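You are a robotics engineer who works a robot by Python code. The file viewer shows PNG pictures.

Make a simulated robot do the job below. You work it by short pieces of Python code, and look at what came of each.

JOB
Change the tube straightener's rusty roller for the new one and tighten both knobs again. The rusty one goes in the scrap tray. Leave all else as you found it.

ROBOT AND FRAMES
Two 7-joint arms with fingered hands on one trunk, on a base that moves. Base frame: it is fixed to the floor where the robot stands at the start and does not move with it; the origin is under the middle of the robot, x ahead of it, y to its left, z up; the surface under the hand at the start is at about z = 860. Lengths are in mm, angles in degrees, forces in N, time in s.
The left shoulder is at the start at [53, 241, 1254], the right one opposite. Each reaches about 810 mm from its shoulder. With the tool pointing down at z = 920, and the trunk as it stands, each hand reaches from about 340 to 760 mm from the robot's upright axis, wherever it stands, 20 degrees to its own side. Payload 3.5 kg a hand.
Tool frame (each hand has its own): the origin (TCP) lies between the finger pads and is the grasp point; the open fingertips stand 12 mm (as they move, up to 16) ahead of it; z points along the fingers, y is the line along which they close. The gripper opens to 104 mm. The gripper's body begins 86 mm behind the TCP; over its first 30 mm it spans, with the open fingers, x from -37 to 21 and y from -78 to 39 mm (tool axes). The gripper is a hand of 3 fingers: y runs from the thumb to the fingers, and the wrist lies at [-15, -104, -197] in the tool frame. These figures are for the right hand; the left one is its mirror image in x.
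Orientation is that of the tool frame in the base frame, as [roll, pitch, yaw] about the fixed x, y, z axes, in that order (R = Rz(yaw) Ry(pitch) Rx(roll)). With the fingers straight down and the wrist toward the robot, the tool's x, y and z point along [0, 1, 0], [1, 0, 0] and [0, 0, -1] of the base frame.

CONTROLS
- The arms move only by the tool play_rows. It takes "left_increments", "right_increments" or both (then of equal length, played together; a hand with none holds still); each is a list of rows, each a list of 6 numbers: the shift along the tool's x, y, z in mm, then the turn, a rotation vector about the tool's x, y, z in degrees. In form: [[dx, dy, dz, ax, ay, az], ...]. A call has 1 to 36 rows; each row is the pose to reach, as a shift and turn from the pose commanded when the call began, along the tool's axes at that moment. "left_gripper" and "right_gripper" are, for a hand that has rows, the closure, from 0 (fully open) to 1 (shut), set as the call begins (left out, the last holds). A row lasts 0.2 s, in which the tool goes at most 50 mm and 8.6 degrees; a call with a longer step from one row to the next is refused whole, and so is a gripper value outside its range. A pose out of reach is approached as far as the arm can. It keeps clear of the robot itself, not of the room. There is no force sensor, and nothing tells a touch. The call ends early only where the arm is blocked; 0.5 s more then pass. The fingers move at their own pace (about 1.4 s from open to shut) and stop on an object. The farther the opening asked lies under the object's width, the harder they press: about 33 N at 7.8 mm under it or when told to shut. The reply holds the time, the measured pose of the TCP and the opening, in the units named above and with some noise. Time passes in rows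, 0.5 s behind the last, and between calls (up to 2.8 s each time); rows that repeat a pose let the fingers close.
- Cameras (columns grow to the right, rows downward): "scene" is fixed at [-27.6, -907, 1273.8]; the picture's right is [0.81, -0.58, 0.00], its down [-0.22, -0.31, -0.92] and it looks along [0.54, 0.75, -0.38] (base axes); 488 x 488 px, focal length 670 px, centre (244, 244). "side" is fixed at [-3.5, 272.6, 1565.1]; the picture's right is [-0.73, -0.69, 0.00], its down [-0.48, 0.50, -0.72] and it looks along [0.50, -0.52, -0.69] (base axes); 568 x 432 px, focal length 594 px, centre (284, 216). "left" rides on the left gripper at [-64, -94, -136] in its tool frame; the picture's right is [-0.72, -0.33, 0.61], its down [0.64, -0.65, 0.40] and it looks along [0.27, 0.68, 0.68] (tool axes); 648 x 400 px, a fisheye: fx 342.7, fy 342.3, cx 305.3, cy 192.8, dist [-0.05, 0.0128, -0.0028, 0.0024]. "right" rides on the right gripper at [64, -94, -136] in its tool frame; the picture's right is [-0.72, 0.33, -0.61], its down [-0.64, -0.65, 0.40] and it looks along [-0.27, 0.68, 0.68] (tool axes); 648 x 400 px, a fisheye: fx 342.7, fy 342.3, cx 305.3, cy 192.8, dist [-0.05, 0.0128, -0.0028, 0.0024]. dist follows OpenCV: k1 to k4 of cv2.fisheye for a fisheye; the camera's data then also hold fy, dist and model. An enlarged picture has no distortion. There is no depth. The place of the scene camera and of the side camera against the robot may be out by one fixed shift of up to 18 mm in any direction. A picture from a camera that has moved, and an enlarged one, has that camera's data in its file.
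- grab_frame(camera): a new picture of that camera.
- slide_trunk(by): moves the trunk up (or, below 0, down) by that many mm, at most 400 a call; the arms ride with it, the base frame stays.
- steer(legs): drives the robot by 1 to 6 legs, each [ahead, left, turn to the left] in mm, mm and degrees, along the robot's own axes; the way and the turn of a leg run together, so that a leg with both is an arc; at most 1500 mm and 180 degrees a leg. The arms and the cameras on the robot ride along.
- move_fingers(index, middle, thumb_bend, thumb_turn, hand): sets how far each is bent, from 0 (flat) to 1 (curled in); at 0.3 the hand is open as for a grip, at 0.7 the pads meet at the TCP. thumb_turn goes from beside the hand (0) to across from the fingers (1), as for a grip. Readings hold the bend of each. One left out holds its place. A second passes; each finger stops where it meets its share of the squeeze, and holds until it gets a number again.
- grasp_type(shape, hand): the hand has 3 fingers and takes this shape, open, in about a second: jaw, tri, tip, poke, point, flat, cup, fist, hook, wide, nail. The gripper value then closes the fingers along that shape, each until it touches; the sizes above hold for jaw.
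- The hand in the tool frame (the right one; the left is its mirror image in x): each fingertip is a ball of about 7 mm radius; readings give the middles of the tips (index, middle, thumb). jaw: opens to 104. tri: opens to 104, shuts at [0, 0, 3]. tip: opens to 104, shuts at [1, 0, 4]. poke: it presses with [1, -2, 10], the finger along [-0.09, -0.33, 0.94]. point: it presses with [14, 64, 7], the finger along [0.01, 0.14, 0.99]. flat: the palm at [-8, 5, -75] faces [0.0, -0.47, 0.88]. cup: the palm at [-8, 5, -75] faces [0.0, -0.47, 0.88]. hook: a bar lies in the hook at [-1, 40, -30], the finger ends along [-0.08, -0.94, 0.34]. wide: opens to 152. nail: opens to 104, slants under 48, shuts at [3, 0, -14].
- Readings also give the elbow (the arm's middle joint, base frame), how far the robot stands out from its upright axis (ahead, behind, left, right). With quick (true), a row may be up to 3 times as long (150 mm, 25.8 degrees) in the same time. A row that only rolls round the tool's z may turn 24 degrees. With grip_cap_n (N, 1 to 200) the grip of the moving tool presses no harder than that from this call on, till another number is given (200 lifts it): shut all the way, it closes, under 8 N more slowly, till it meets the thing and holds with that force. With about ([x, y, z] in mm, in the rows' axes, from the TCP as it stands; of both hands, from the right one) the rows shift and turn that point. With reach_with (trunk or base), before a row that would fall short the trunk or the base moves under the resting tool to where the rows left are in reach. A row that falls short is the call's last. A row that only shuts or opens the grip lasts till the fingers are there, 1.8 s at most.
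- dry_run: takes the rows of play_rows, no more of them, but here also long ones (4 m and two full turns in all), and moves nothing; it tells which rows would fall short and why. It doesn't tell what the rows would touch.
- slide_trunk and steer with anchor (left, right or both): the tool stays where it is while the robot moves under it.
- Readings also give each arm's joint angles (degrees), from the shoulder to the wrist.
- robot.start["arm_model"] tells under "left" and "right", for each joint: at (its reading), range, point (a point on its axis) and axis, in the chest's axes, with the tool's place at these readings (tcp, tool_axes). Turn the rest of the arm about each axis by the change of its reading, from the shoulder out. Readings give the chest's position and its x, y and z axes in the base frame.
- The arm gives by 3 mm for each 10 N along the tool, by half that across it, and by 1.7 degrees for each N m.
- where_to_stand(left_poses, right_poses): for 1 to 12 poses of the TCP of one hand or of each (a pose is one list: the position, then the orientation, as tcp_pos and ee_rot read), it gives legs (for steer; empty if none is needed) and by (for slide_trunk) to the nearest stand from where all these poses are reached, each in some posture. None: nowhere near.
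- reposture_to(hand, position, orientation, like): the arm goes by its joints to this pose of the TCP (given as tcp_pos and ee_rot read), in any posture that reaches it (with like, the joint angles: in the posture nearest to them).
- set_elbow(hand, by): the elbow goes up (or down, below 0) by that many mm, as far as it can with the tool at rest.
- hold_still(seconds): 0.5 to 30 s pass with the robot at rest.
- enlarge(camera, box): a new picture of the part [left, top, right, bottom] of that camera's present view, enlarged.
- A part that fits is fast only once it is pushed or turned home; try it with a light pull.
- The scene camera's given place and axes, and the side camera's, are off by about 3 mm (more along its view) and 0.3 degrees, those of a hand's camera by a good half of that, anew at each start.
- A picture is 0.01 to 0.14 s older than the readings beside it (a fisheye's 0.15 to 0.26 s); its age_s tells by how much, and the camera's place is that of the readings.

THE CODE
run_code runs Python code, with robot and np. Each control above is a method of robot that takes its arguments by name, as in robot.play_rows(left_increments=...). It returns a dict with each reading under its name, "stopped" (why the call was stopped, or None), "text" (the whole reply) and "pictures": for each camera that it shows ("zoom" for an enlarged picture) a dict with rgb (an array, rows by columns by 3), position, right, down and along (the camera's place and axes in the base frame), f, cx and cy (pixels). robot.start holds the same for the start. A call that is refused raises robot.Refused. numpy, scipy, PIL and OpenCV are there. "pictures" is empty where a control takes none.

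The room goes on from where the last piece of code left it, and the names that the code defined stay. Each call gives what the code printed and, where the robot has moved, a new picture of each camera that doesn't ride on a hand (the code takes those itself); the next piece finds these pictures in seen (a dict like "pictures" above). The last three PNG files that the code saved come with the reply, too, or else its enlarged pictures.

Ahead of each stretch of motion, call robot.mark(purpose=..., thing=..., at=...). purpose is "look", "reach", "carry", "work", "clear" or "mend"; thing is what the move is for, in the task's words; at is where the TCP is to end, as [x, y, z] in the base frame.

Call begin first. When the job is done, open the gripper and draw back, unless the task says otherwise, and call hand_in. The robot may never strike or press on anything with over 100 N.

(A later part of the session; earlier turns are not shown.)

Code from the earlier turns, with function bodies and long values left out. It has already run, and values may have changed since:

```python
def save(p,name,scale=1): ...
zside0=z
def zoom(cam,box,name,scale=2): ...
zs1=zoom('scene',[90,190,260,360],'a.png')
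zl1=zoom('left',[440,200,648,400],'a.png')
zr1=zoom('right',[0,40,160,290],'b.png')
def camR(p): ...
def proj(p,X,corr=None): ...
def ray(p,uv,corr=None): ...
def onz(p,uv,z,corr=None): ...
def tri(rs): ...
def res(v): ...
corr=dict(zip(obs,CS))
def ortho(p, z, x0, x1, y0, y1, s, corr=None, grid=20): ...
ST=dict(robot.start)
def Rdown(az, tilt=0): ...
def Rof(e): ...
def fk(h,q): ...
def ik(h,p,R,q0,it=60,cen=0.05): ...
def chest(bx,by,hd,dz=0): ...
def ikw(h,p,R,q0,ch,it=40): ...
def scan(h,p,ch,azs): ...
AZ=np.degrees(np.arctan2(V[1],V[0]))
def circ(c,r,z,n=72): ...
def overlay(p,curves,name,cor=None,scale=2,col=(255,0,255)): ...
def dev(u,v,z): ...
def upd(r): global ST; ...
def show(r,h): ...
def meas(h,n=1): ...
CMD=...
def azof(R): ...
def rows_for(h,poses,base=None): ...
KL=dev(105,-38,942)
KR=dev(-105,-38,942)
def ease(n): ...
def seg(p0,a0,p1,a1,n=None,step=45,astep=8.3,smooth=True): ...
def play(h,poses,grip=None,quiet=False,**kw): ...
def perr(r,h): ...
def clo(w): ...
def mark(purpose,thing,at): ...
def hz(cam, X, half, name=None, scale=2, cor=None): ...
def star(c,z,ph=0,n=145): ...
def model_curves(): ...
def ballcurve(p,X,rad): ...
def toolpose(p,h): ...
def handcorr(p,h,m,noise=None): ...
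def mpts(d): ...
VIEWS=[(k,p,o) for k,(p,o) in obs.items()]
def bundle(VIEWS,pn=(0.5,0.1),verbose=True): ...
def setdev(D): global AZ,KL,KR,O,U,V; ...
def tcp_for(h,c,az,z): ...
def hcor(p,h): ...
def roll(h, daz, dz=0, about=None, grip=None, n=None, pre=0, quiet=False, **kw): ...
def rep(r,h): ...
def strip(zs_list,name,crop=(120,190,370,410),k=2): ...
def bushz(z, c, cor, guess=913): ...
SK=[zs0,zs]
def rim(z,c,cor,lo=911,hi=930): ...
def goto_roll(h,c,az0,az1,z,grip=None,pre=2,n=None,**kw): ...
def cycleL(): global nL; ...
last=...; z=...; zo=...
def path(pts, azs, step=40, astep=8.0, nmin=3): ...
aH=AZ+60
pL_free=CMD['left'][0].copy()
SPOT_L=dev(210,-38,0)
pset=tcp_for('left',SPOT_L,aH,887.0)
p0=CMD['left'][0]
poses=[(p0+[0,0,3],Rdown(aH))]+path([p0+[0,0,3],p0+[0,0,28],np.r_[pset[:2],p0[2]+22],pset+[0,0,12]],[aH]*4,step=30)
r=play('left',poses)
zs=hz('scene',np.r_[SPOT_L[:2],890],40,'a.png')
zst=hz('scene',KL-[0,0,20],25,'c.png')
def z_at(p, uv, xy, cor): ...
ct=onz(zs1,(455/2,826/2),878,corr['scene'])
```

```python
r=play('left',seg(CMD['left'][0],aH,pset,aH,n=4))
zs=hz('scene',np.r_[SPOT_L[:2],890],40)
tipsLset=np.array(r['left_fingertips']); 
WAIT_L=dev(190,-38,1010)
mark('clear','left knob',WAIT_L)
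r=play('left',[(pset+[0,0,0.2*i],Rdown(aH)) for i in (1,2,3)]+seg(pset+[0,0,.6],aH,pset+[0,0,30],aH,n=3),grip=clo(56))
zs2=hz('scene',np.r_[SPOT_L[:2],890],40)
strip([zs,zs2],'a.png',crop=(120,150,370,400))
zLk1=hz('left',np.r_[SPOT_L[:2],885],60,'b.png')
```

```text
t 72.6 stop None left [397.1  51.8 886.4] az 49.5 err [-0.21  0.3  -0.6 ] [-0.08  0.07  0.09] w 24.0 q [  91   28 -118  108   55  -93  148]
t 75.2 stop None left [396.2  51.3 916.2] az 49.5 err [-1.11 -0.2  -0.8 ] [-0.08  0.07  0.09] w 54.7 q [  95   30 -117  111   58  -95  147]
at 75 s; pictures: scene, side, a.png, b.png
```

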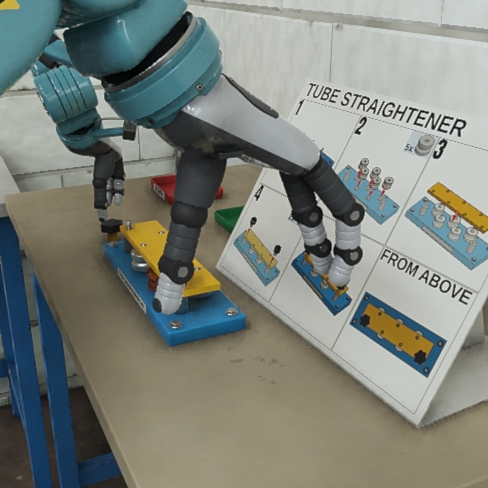

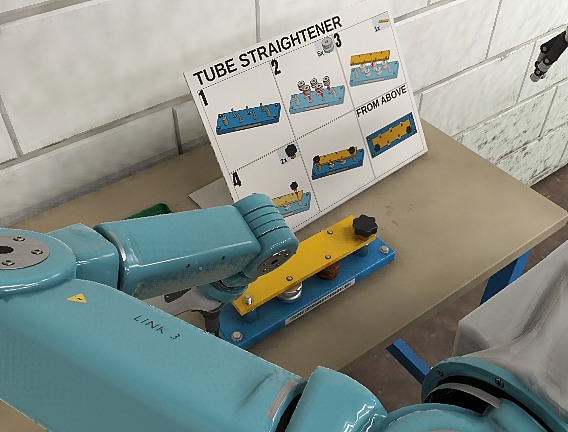

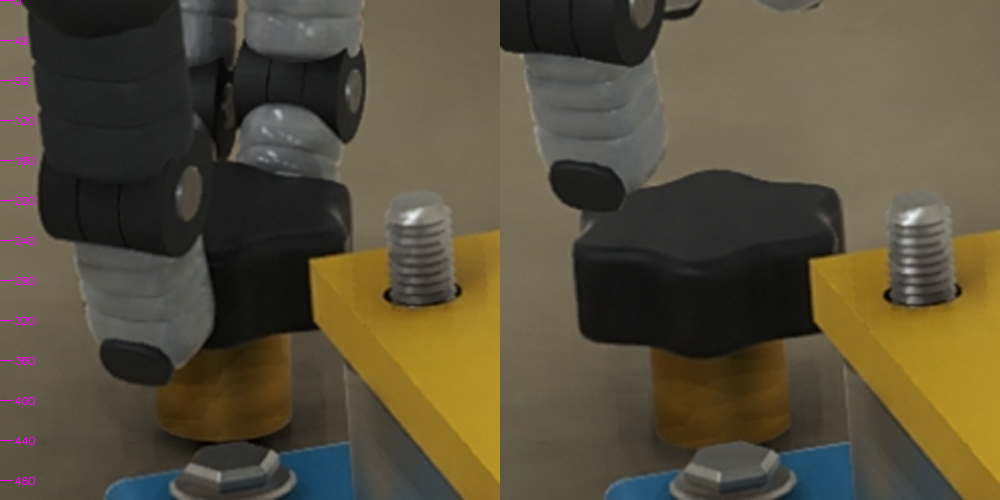

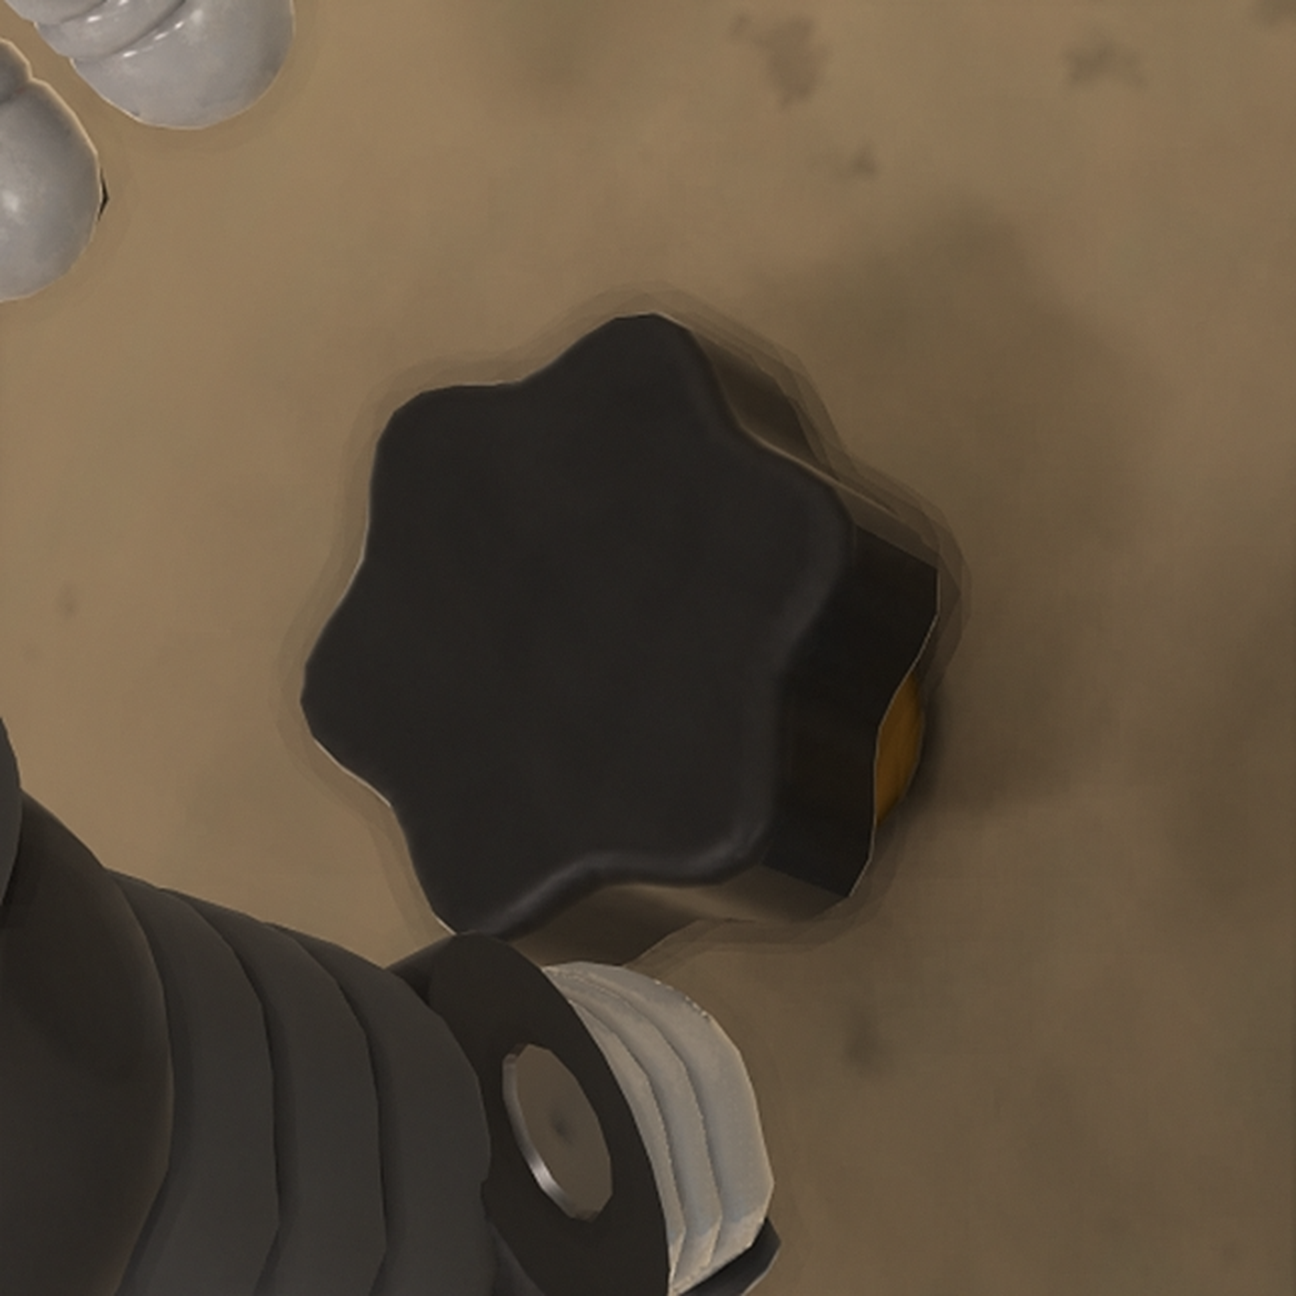

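```python
def play2(pl,pr,gl=None,gr=None,**kw):
    n=max(len(pl),len(pr)); pl=pl+[pl[-1]]*(n-len(pl)); pr=pr+[pr[-1]]*(n-len(pr))
    args=dict(left_increments=rows_for('left',pl),right_increments=rows_for('right',pr))
    if gl is not None: args['left_gripper']=float(gl)
    if gr is not None: args['right_gripper']=float(gr)
    r=upd(robot.play_rows(**args,**kw))
    CMD['left']=(np.array(pl[-1][0]),pl[-1][1]); CMD['right']=(np.array(pr[-1][0]),pr[-1][1])
    rep(r,'left'); rep(r,'right'); return r
print(CMD['right'][0],ST['right_tcp_pos'],ST['right_ee_rot'])
aR=AZ-60
pr=seg(CMD['right'][0],azof(CMD['right'][1]),np.r_[KR[:2],985],aR)
pl=path([CMD['left'][0],CMD['left'][0]+[0,0,50],WAIT_L],[aH,aH-50,AZ-90],astep=8.4)
print(len(pl),len(pr))
chk=pr[::3]+[(np.r_[KR[:2],940],Rdown(aR+a)) for a in range(0,241,20)]+[(np.r_[KR[:2],950],Rdown(aR+a)) for a in range(240,-1,-20)]
print(robot.dry_run(right_increments=rows_for('right',chk))['text'][:600])
print(robot.dry_run(left_increments=rows_for('left',pl))['text'][:300])
```

```text
[ 214.2 -578.1 1078.3] [214.5, -577.2, 1079.1] [-179.9, 0.1, 80.0]
24 11
every row is in reach
right fingertips at the last pose, as now bent (base frame): [[364.0, -311.0, 949.0], [349.0, -318.0, 948.0], [320.0, -203.0, 950.0]]
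every row is in reach
left fingertips at the last pose, as now bent (base frame): [[382.0, -2.0, 1007.0], [398.0, -5.0, 1007.0], [400.0, 67.0, 1008.0]]
at 75 s; pictures: scene, side
```

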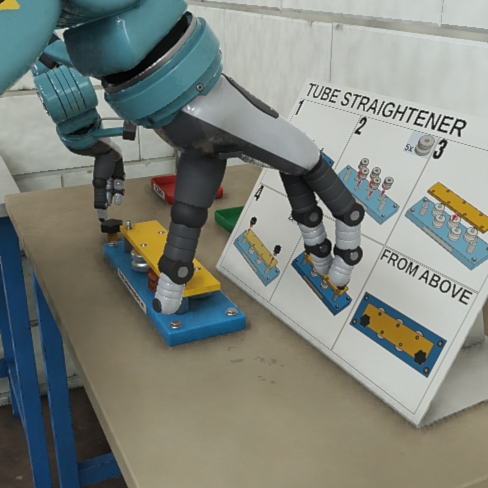

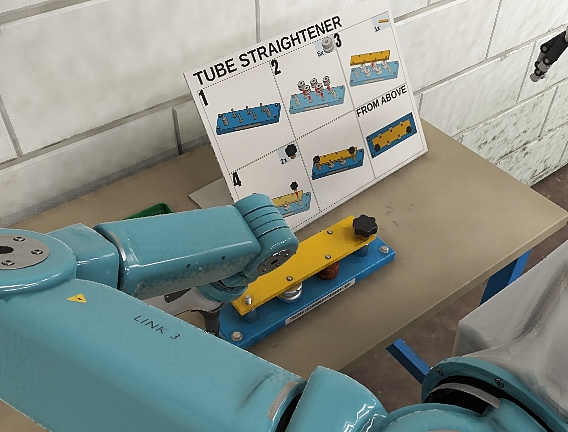

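```python
pr=seg(CMD['right'][0],azof(CMD['right'][1]),np.r_[KR[:2],985],aR,n=24)
mark('reach','right knob',np.r_[KR[:2],940])
r=play2(pl,pr,gr=clo(56))
zR2=hz('right',dev(-100,-20,920),90)
overlay(zR2,model_curves()+[star(KR,942.4)],'a.png',hcor(zR2,'right'))
zL3=hz('left',dev(30,-20,912),90)
overlay(zL3,model_curves()+[star(KR,942.4),circ(KL,2.6,925)],'b.png',hcor(zL3,'left'))
zsR0=hz('scene',KR,40,'c.png')
```

```text
t 80.9 stop None left [ 392.7   30.1 1010.7] az -100.4 err [-1.15 -0.9   0.7 ] [-0.2   0.04  0.19] w 54.7 q [ 103   53 -109  100  124  -53  -59] tips [ -4.7  35.    4.8  11.   35.7   4.1   0.  -35.5   3.1]
t 80.9 stop None right [ 338.3 -259.7  987.4] az -70.5 err [-1.53 -0.54  2.4 ] [ 0.03 -0.09  0.09] w 55.2 q [  96   16 -104  106   68 -109  149] tips [  5.8  34.8   3.9 -11.3  35.2   2.2  -0.2 -34.9   3.3]
at 81 s; pictures: scene, side, a.png, b.png, c.png
```

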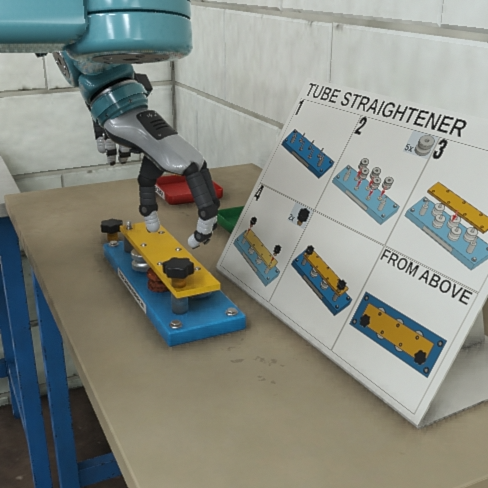

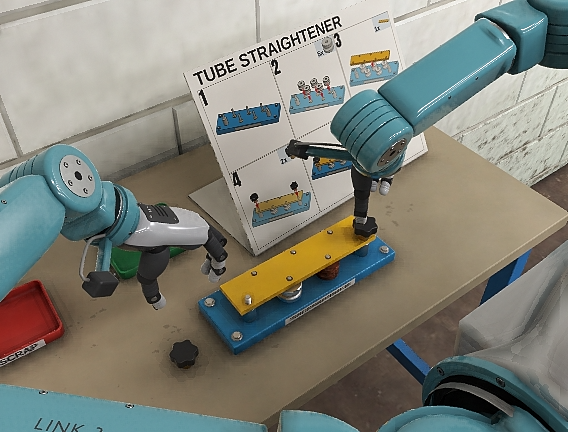

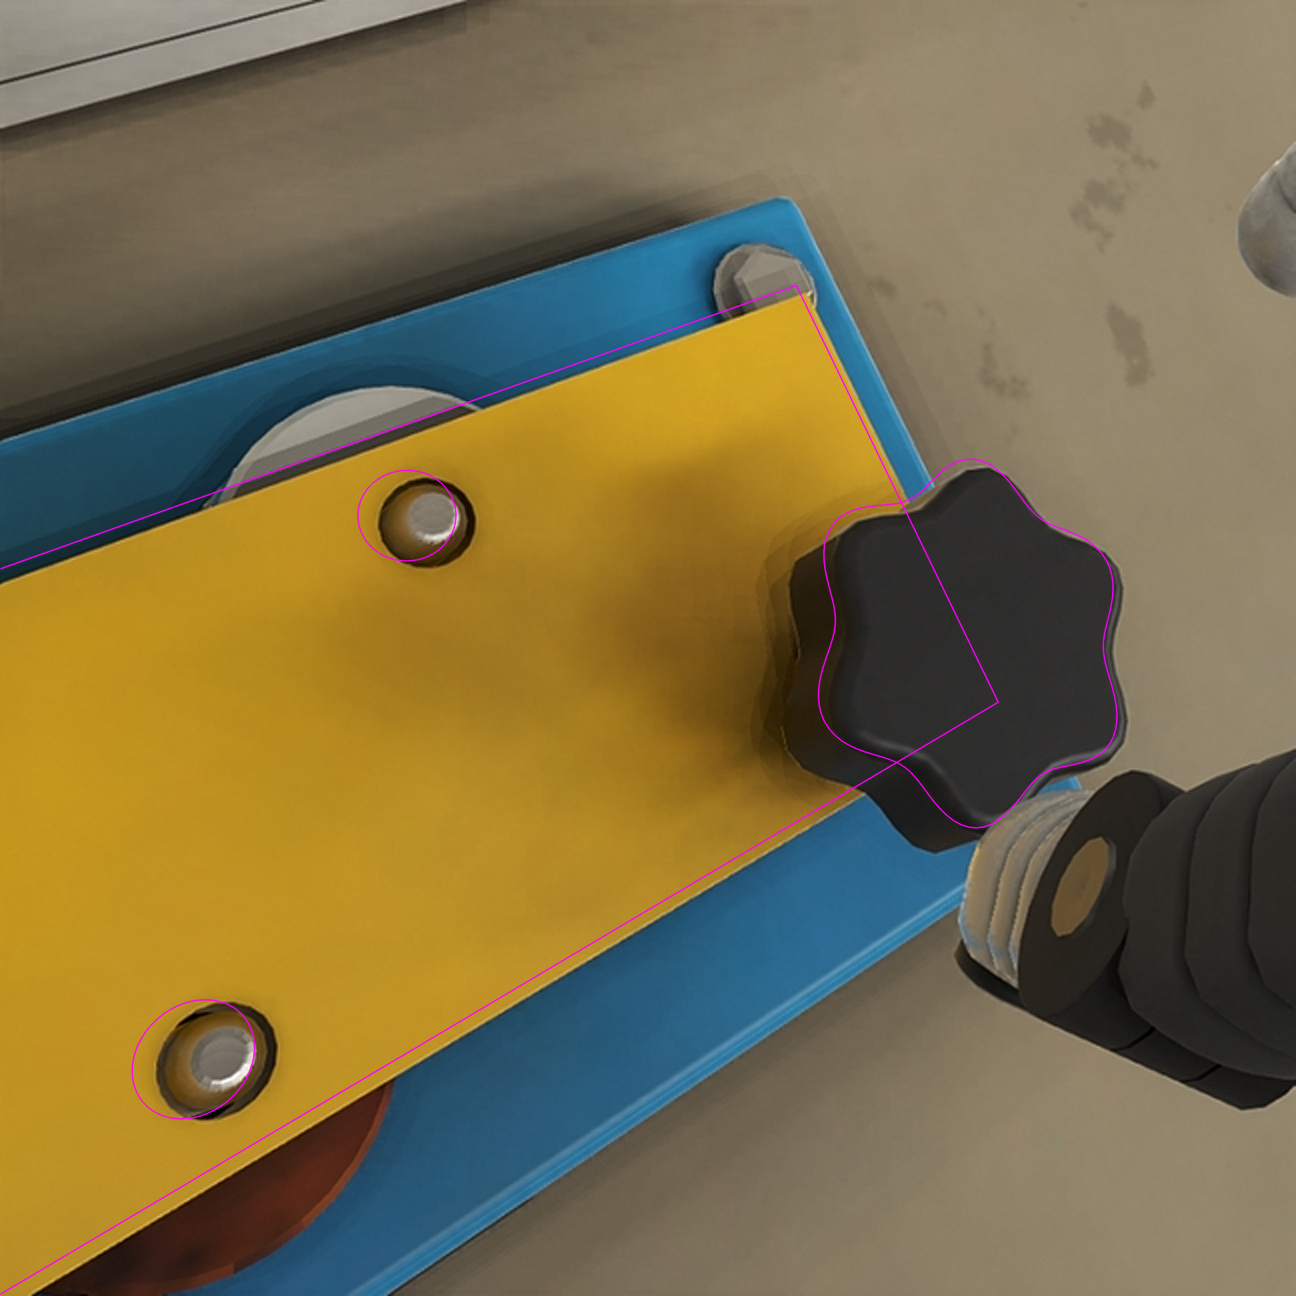

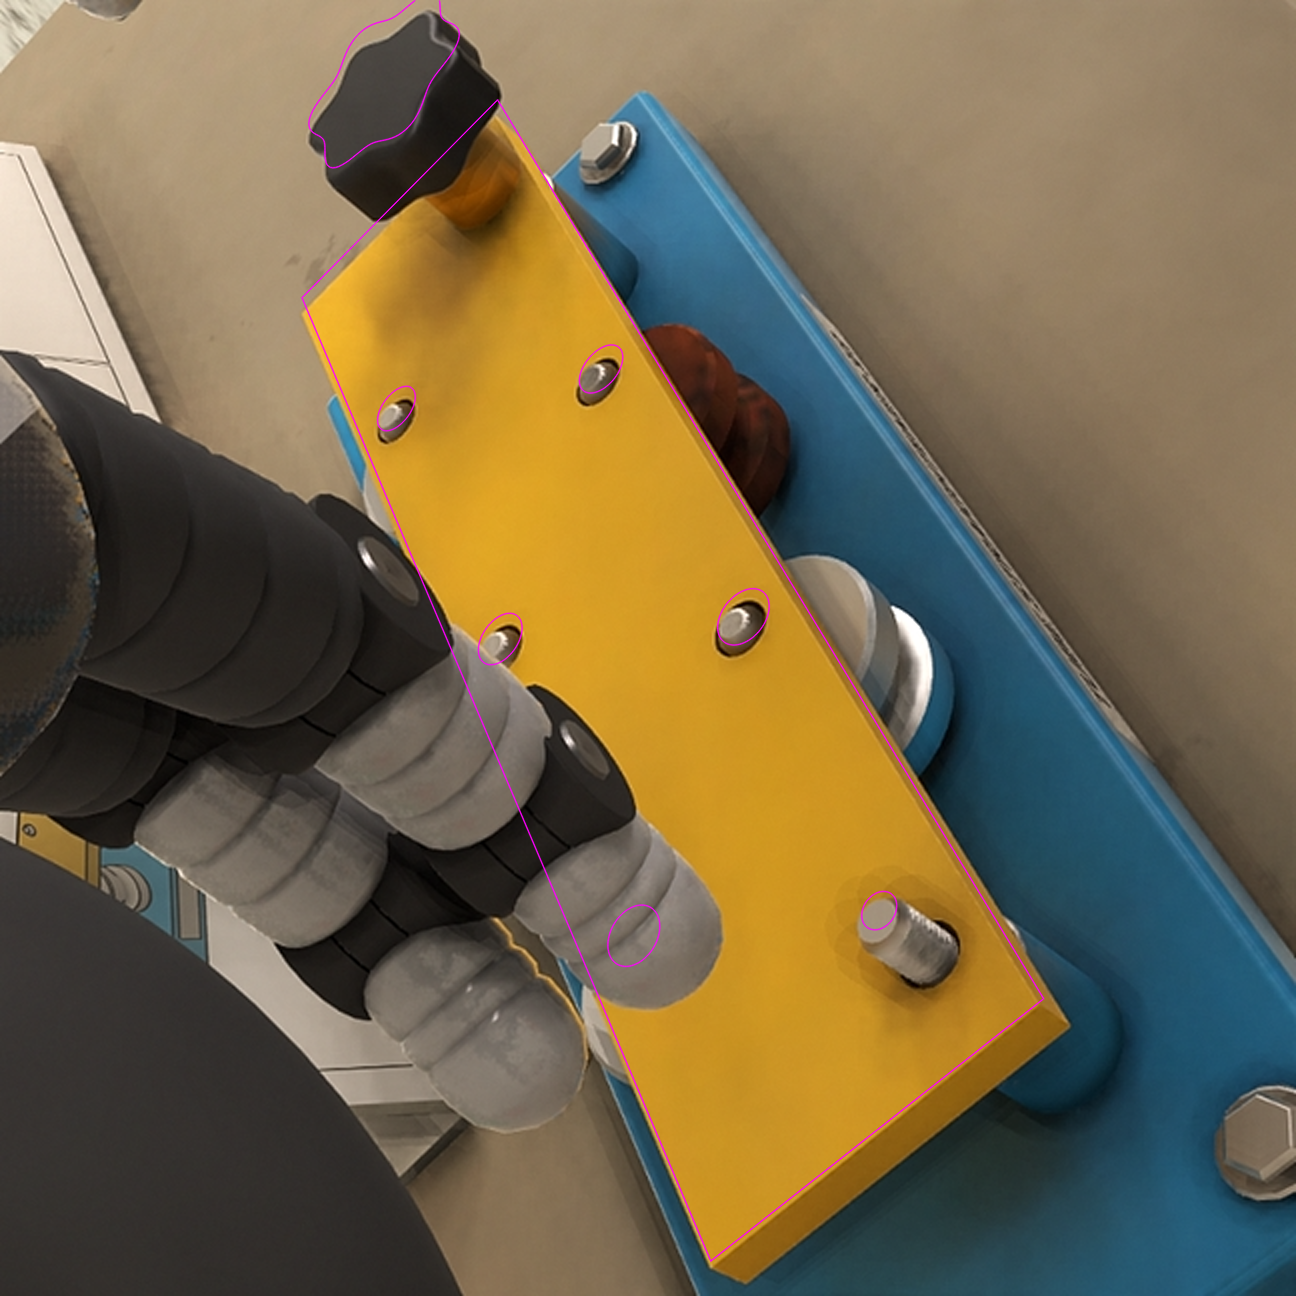

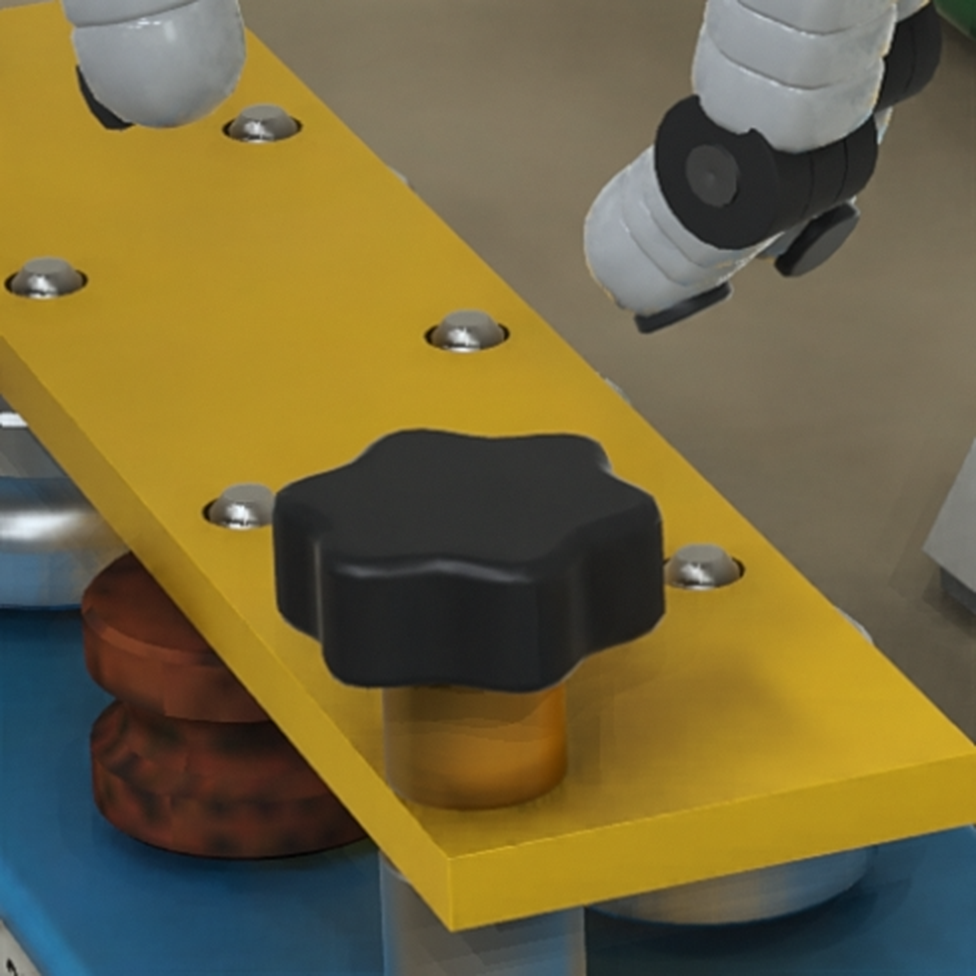

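```python
_mp=mpts
def mpts(d):
    X=_mp(d); X['SL']=np.r_[X['KL'][:2],d[2]+12.1]; X['SR']=np.r_[X['KR'][:2],d[2]+12.1]; return X
VIEWS.append(('right',zR2,dict(F3=(427,522),N2=(216,1060),cFR=(808,295),KR=(981,646))))
VIEWS.append(('left',zL3,dict(F3=(396,421),N2=(598,382),N1=(741,629),cFL=(709,1266),cNL=(1041,1003),cFR=(302,315),bNR=(600,146),SL=(877,923))))
VIEWS.append(('scene',zst,dict(SL=(428,466),cNL=(256,563),cFL=(960,455),N1=(718,940))))
D,SH,MM,NZ=bundle(VIEWS,pn=(0.7,0.12))
print(mpts(D)['KL'],mpts(D)['KR'])
```

```text
cost 77.39640712247494 237 
 [ 396.21 -162.64  912.94  -10.59   70.03  -37.63  122.05    9.09  -46.61  137.02   17.42  -54.91  -30.46   29.35] 
 sd [0.41 0.41 1.17 0.08] 
 [ 3.18 10.51 -7.1 ] {'scene': array([ 0.73,  1.79, -1.38,  0.15, -0.05, -0.42]), 'side': array([-0.53, -1.13,  0.93, -0.06, -0.04, -0.34]), 'left': array([-1.93, -0.25, -0.75, -0.14, -0.09, -0.15]), 'right': array([ 1.61, -0.48,  0.64,  0.1 , -0.09,  0.12])} 
 [[-0.2  -0.05 -0.09 -0.03  0.05 -0.03]
 [ 0.09 -0.13 -0.4  -0.14 -0.02 -0.1 ]
 [-0.22  0.   -0.21 -0.03  0.03  0.38]
 [-0.07 -0.41 -0.03  0.02  0.07 -0.07]
 [-0.07 -0.07 -0.09 -0.02  0.01 -0.  ]
 [ 0.83  0.52  0.27  0.02 -0.03  0.07]
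 [-0.38  0.09  0.58 -0.13  0.05 -0.21]] 
 mount sd [0.66 0.59 1.07 0.09 0.1  0.09 0.72 0.71 1.07 0.11 0.1  0.09]
[378.52 -52.46 942.29] [ 339.91 -258.98  942.29]
at 81 s; pictures: none, as the robot has not moved
```

```python
corr['scene']=MM['scene']+np.r_[SH,0,0,0]; corr['side']=MM['side']+np.r_[SH,0,0,0]
KRc=np.array([339.9,-259.0])
CMD['right']=(CMD['right'][0]+np.array([-0.9,-0.3,1.3]),CMD['right'][1])
pg=tcp_for('right',KRc,aR,940.0)
mark('reach','right knob',pg)
r=play('right',seg(CMD['right'][0],aR,pg,aR,n=5))
mark('work','right knob',pg)
r=play('right',[CMD['right']],grip=clo(16)); print(r['right_fingertips'])
zsR1=hz('scene',KR,40)
r=goto_roll('right',KRc,aR,aR+240,941.0,pre=1)
zsR2=hz('scene',KR,40)
strip([zsR0,zsR1,zsR2],'a.png',crop=(120,190,370,440))
za=hz('right',KR,60); overlay(za,[star(KR,943)],'b.png',hcor(za,'right'))
for z in (zsR0,zsR1,zsR2): print(rim(z,KR,corr['scene']))
```

```text
t 82.2 stop None right [ 338.  -260.1  941.9] az -70.5 err [-1.41 -0.4   1.9 ] [ 0.13 -0.06  0.09] w 55.2 q [  93   15 -109  103   65 -104  151]
t 83.6 stop None right [ 337.8 -258.6  941.1] az -70.6 err [-1.61  1.1   1.1 ] [ 0.13 -0.06 -0.01] w 26.3 q [  93   15 -110  103   65 -103  151]
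[[6.2, 22.9, 4.0], [-11.1, 20.0, 2.7], [0.1, -20.5, 1.8]]
t 88.2 stop None right [ 341.2 -255.1  941.2] az 169.7 err [1.66 3.12 0.2 ] [ 0.18 -0.13  0.29] w 22.6 q [  92   11 -109   59  124  -97 -135] tips [ 13.   20.3   4.3 -10.6  17.1   2.7  -0.7 -20.    2.2]
(915.0, 1.87)
(914.9, 1.83)
(913.8, 3.49)
at 88 s; pictures: scene, side, a.png, b.png
```

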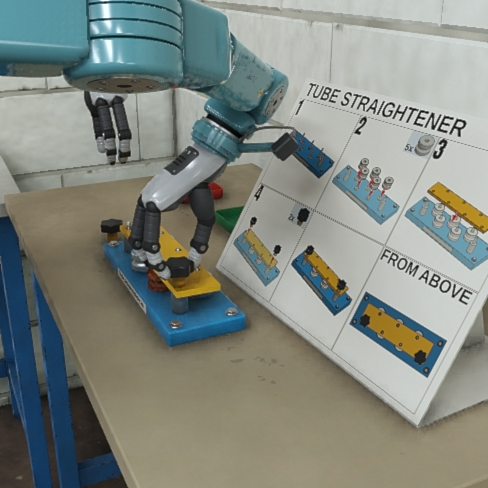

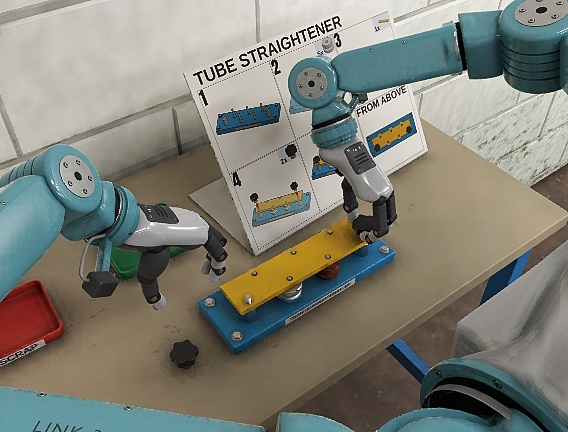

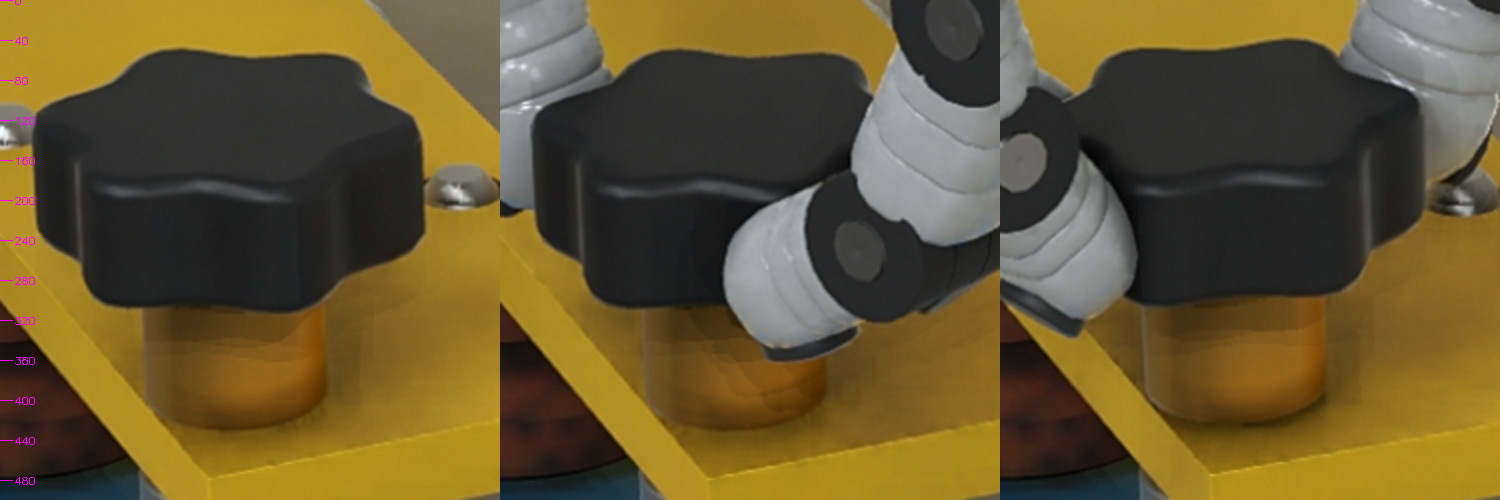

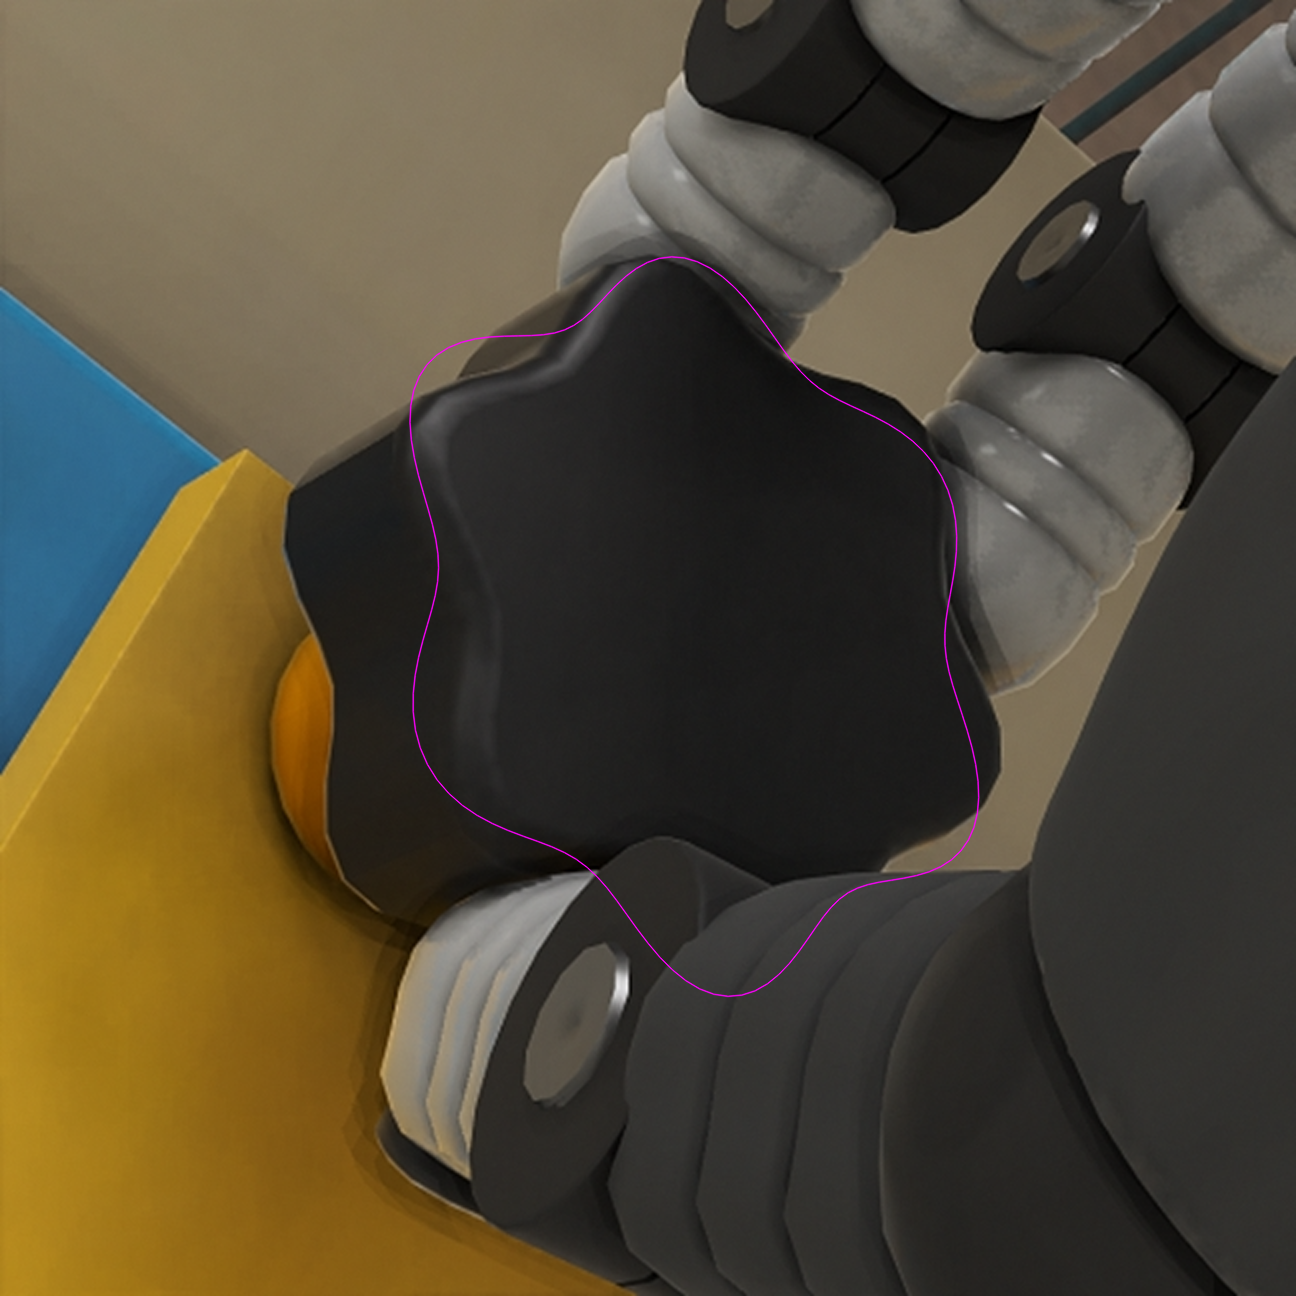

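```python
nR=1; SKR=[zsR2]
def cycleR():
    global nR
    h0=nR*0.83
    goto_roll('right',KRc,aR+240,aR,939.3+h0,grip=clo(48),pre=2)
    zo=hz('scene',KR,40)
    goto_roll('right',KRc,aR,aR+240,939.3+h0+2.8,grip=clo(18),pre=3)
    nR+=1; z=hz('scene',KR,40); SKR.append(z)
    print(nR,'rim open',rim(zo,KR,corr['scene']),'after',rim(z,KR,corr['scene']))
    return zo,z
last=913.8
for i in range(3):
    zo,z=cycleR(); now=rim(z,KR,corr['scene'])[0]
    if abs(now-last-0.83)>0.35 or ST['stopped']: break
    last=now
strip([SKR[-2],zo,z],'b.png',crop=(120,190,370,440))
```

```text
t 92.8 stop None right [ 338.8 -258.9  940.6] az -70.7 err [-0.61  0.8   0.47] [-0.09 -0.03 -0.11] w 48.5 q [  90   15 -107  102   63 -106  150] tips [  5.5  30.9   4.3 -11.4  31.1   3.2  -0.2 -32.3   2.5]
t 97.6 stop None right [ 340.3 -256.9  941.3] az 169.4 err [ 0.76  1.32 -1.63] [ 0.1  -0.02 -0.01] w 23.5 q [  90   11 -105   59  121  -99 -134] tips [  7.6  19.8   4.  -11.3  18.    3.7  -0.2 -22.1   3. ]
2 rim open (913.8, 3.79) after (914.6, 6.65)
t 101.9 stop None right [ 339.6 -258.9  941.4] az -70.8 err [0.19 0.8  0.44] [-0.12 -0.25 -0.21] w 47.7 q [  90   15 -106  102   62 -106  150] tips [  5.   31.2   3.6 -10.6  31.3   3.7  -0.3 -32.4   2.8]
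t 106.8 stop None right [ 339.8 -257.5  942.6] az 169.1 err [ 0.26  0.72 -1.16] [ 0.26 -0.25 -0.31] w 23.7 q [  89   12 -104   60  120  -99 -133] tips [  6.4  19.7   3.9 -10.7  18.9   4.3   0.9 -22.5   3.1]
3 rim open (914.6, 6.87) after (915.5, 9.7)
t 110.9 stop None right [ 339.1 -258.4  942.6] az -70.4 err [-0.31  1.3   0.81] [-0.03 -0.22  0.19] w 47.1 q [  88   16 -104  102   61 -108  148] tips [  6.8  31.1   4.  -11.2  30.9   4.    0.1 -32.5   2.9]
t 115.8 stop None right [ 340.  -256.6  942.8] az 169.5 err [ 0.46  1.62 -1.79] [0.41 0.03 0.09] w 22.4 q [  90   12 -104   60  120  -99 -133] tips [  6.6  19.6   4.5 -11.7  17.1   3.9   1.  -22.5   3.4]
4 rim open (915.5, 9.95) after (916.2, 14.4)
at 116 s; pictures: scene, side, b.png
```

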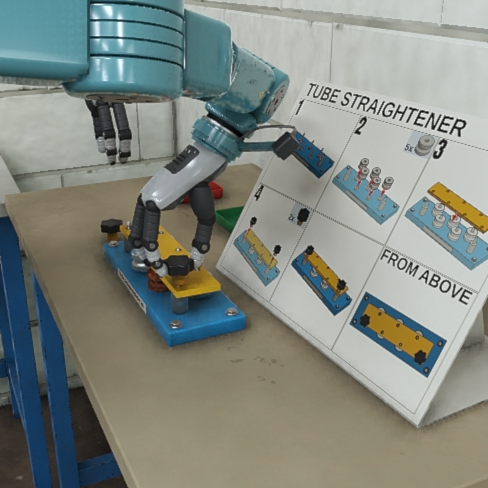

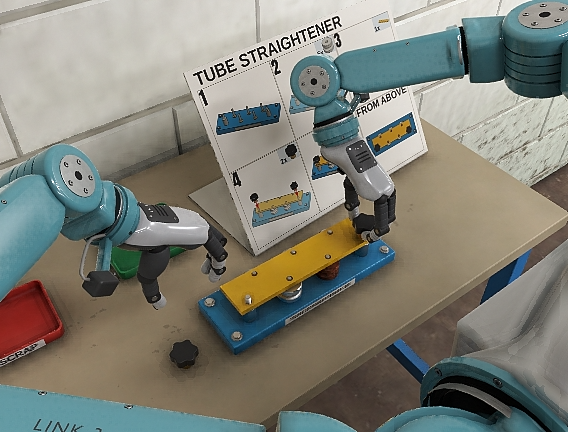

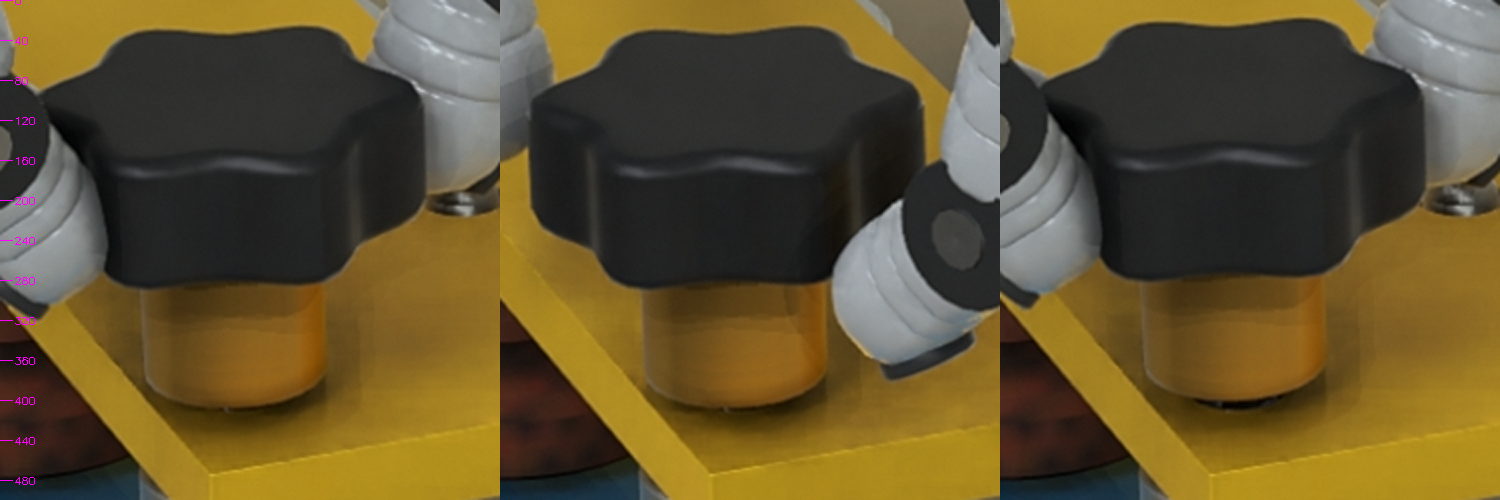

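```python
for i in range(3):
    zo,z=cycleR(); now=rim(z,KR,corr['scene'])[0]
    if abs(now-last-0.83)>0.35 or ST['stopped']: break
    last=now
strip([SKR[-2],zo,z],'b.png',crop=(120,170,370,440))
```

```text
t 119.7 stop None right [ 340.2 -260.4  941.6] az -70.8 err [ 0.79 -0.7  -1.02] [ 0.1  -0.28 -0.21] w 48.3 q [  88   16 -104  102   60 -108  148] tips [  5.3  30.6   3.  -10.8  31.5   3.8   0.1 -31.9   2.7]
t 124.5 stop None right [ 340.1 -257.5  945. ] az 169.2 err [ 0.56  0.72 -0.42] [ 0.1  -0.02 -0.21] w 24.0 q [  90   12 -105   60  121  -99 -133] tips [  6.3  20.6   3.5 -11.2  17.7   3.1  -0.3 -22.4   3.1]
5 rim open (916.2, 14.61) after (917.1, 13.93)
t 128.3 stop None right [ 340.6 -258.9  944.8] az -70.7 err [1.19 0.8  1.35] [-0.06 -0.13 -0.11] w 48.6 q [  90   15 -106  102   63 -106  149] tips [  6.4  31.5   3.6 -10.4  31.6   3.8  -0.1 -33.3   3.3]
t 133.3 stop None right [ 339.3 -257.1  946. ] az 169.4 err [-0.24  1.12 -0.25] [ 0.2  -0.04 -0.01] w 24.8 q [  89   12 -104   59  120 -100 -133] tips [  8.3  20.3   3.9 -10.9  18.9   2.   -1.5 -21.4   2.2]
6 rim open (917.1, 14.02) after (918.7, 13.81)
at 133 s; pictures: scene, side, b.png
```

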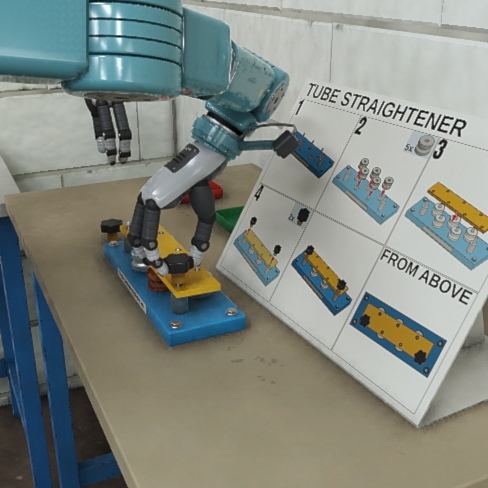

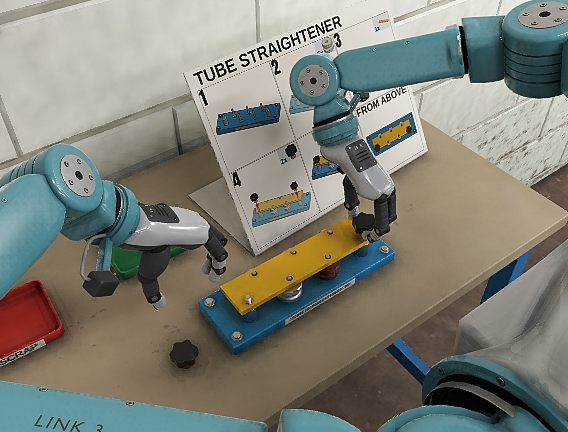

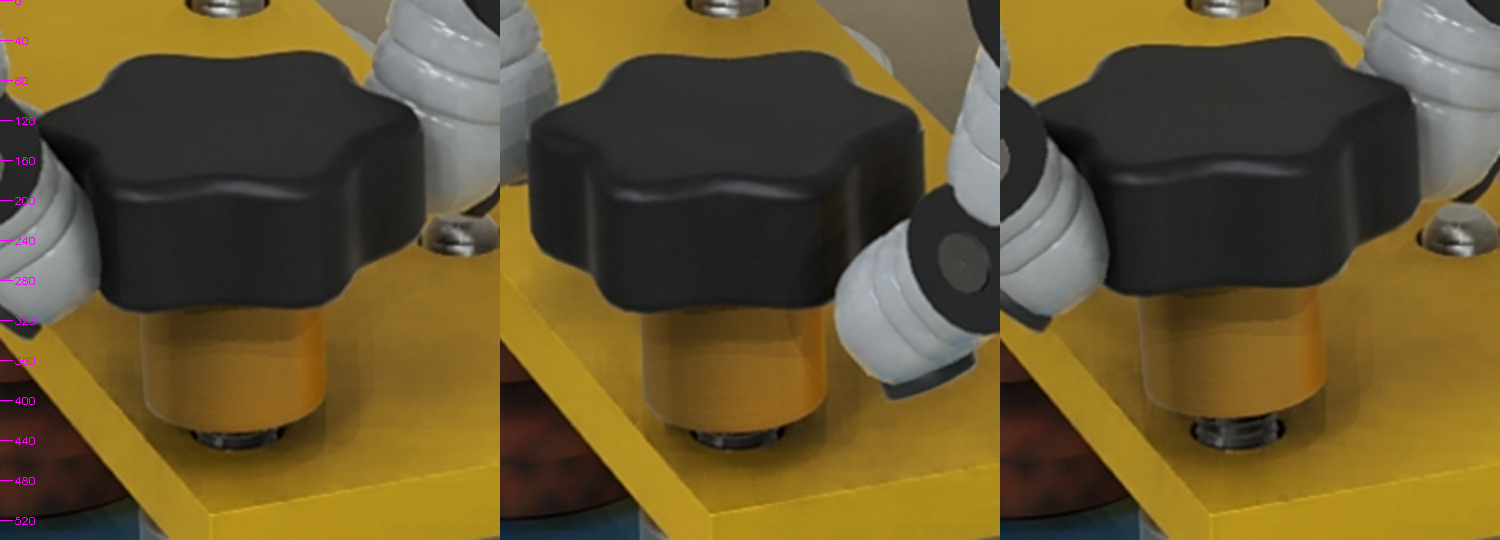

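```python
aRH=aR+240
pR_free=CMD['right'][0].copy(); print(pR_free)
SPOT_R=dev(-205,-70,0)
psetR=tcp_for('right',SPOT_R,aRH,885.5)
p0=CMD['right'][0]
poses=[(p0+[0,0,2],Rdown(aRH)),(p0+[0,0,6],Rdown(aRH))]+path([p0+[0,0,6],p0+[0,0,30],np.r_[psetR[:2],p0[2]+22],psetR+[0,0,10]],[aRH]*4,step=30)
t=robot.dry_run(right_increments=rows_for('right',poses+[(psetR,Rdown(aRH))]))['text'][:300]; print(t)
if t.startswith('every'):
    mark('carry','right knob',psetR)
    r=play('right',poses); print(r['right_fingertips'])
    zs=hz('scene',np.r_[SPOT_R[:2],885],40,'a.png')
    za=hz('right',np.r_[SPOT_R[:2],895],70,'b.png')
```

```text
[ 339.54 -258.22  946.25]
every row is in reach
right fingertips at the last pose, as now bent (base frame): [[269.0, -354.0, 882.0], [273.0, -335.0, 883.0], [312.0, -352.0, 884.0]]
t 135.8 stop None right [ 289.8 -349.5  897.6] az 169.4 err [0.35 1.11 2.1 ] [ 0.1  -0.02 -0.01] w 24.2 q [  87   29 -108   75  115  -93 -137]
[[8.3, 21.1, 3.4], [-11.4, 18.6, 3.5], [0.1, -22.1, 3.3]]
at 136 s; pictures: scene, side, a.png, b.png
```

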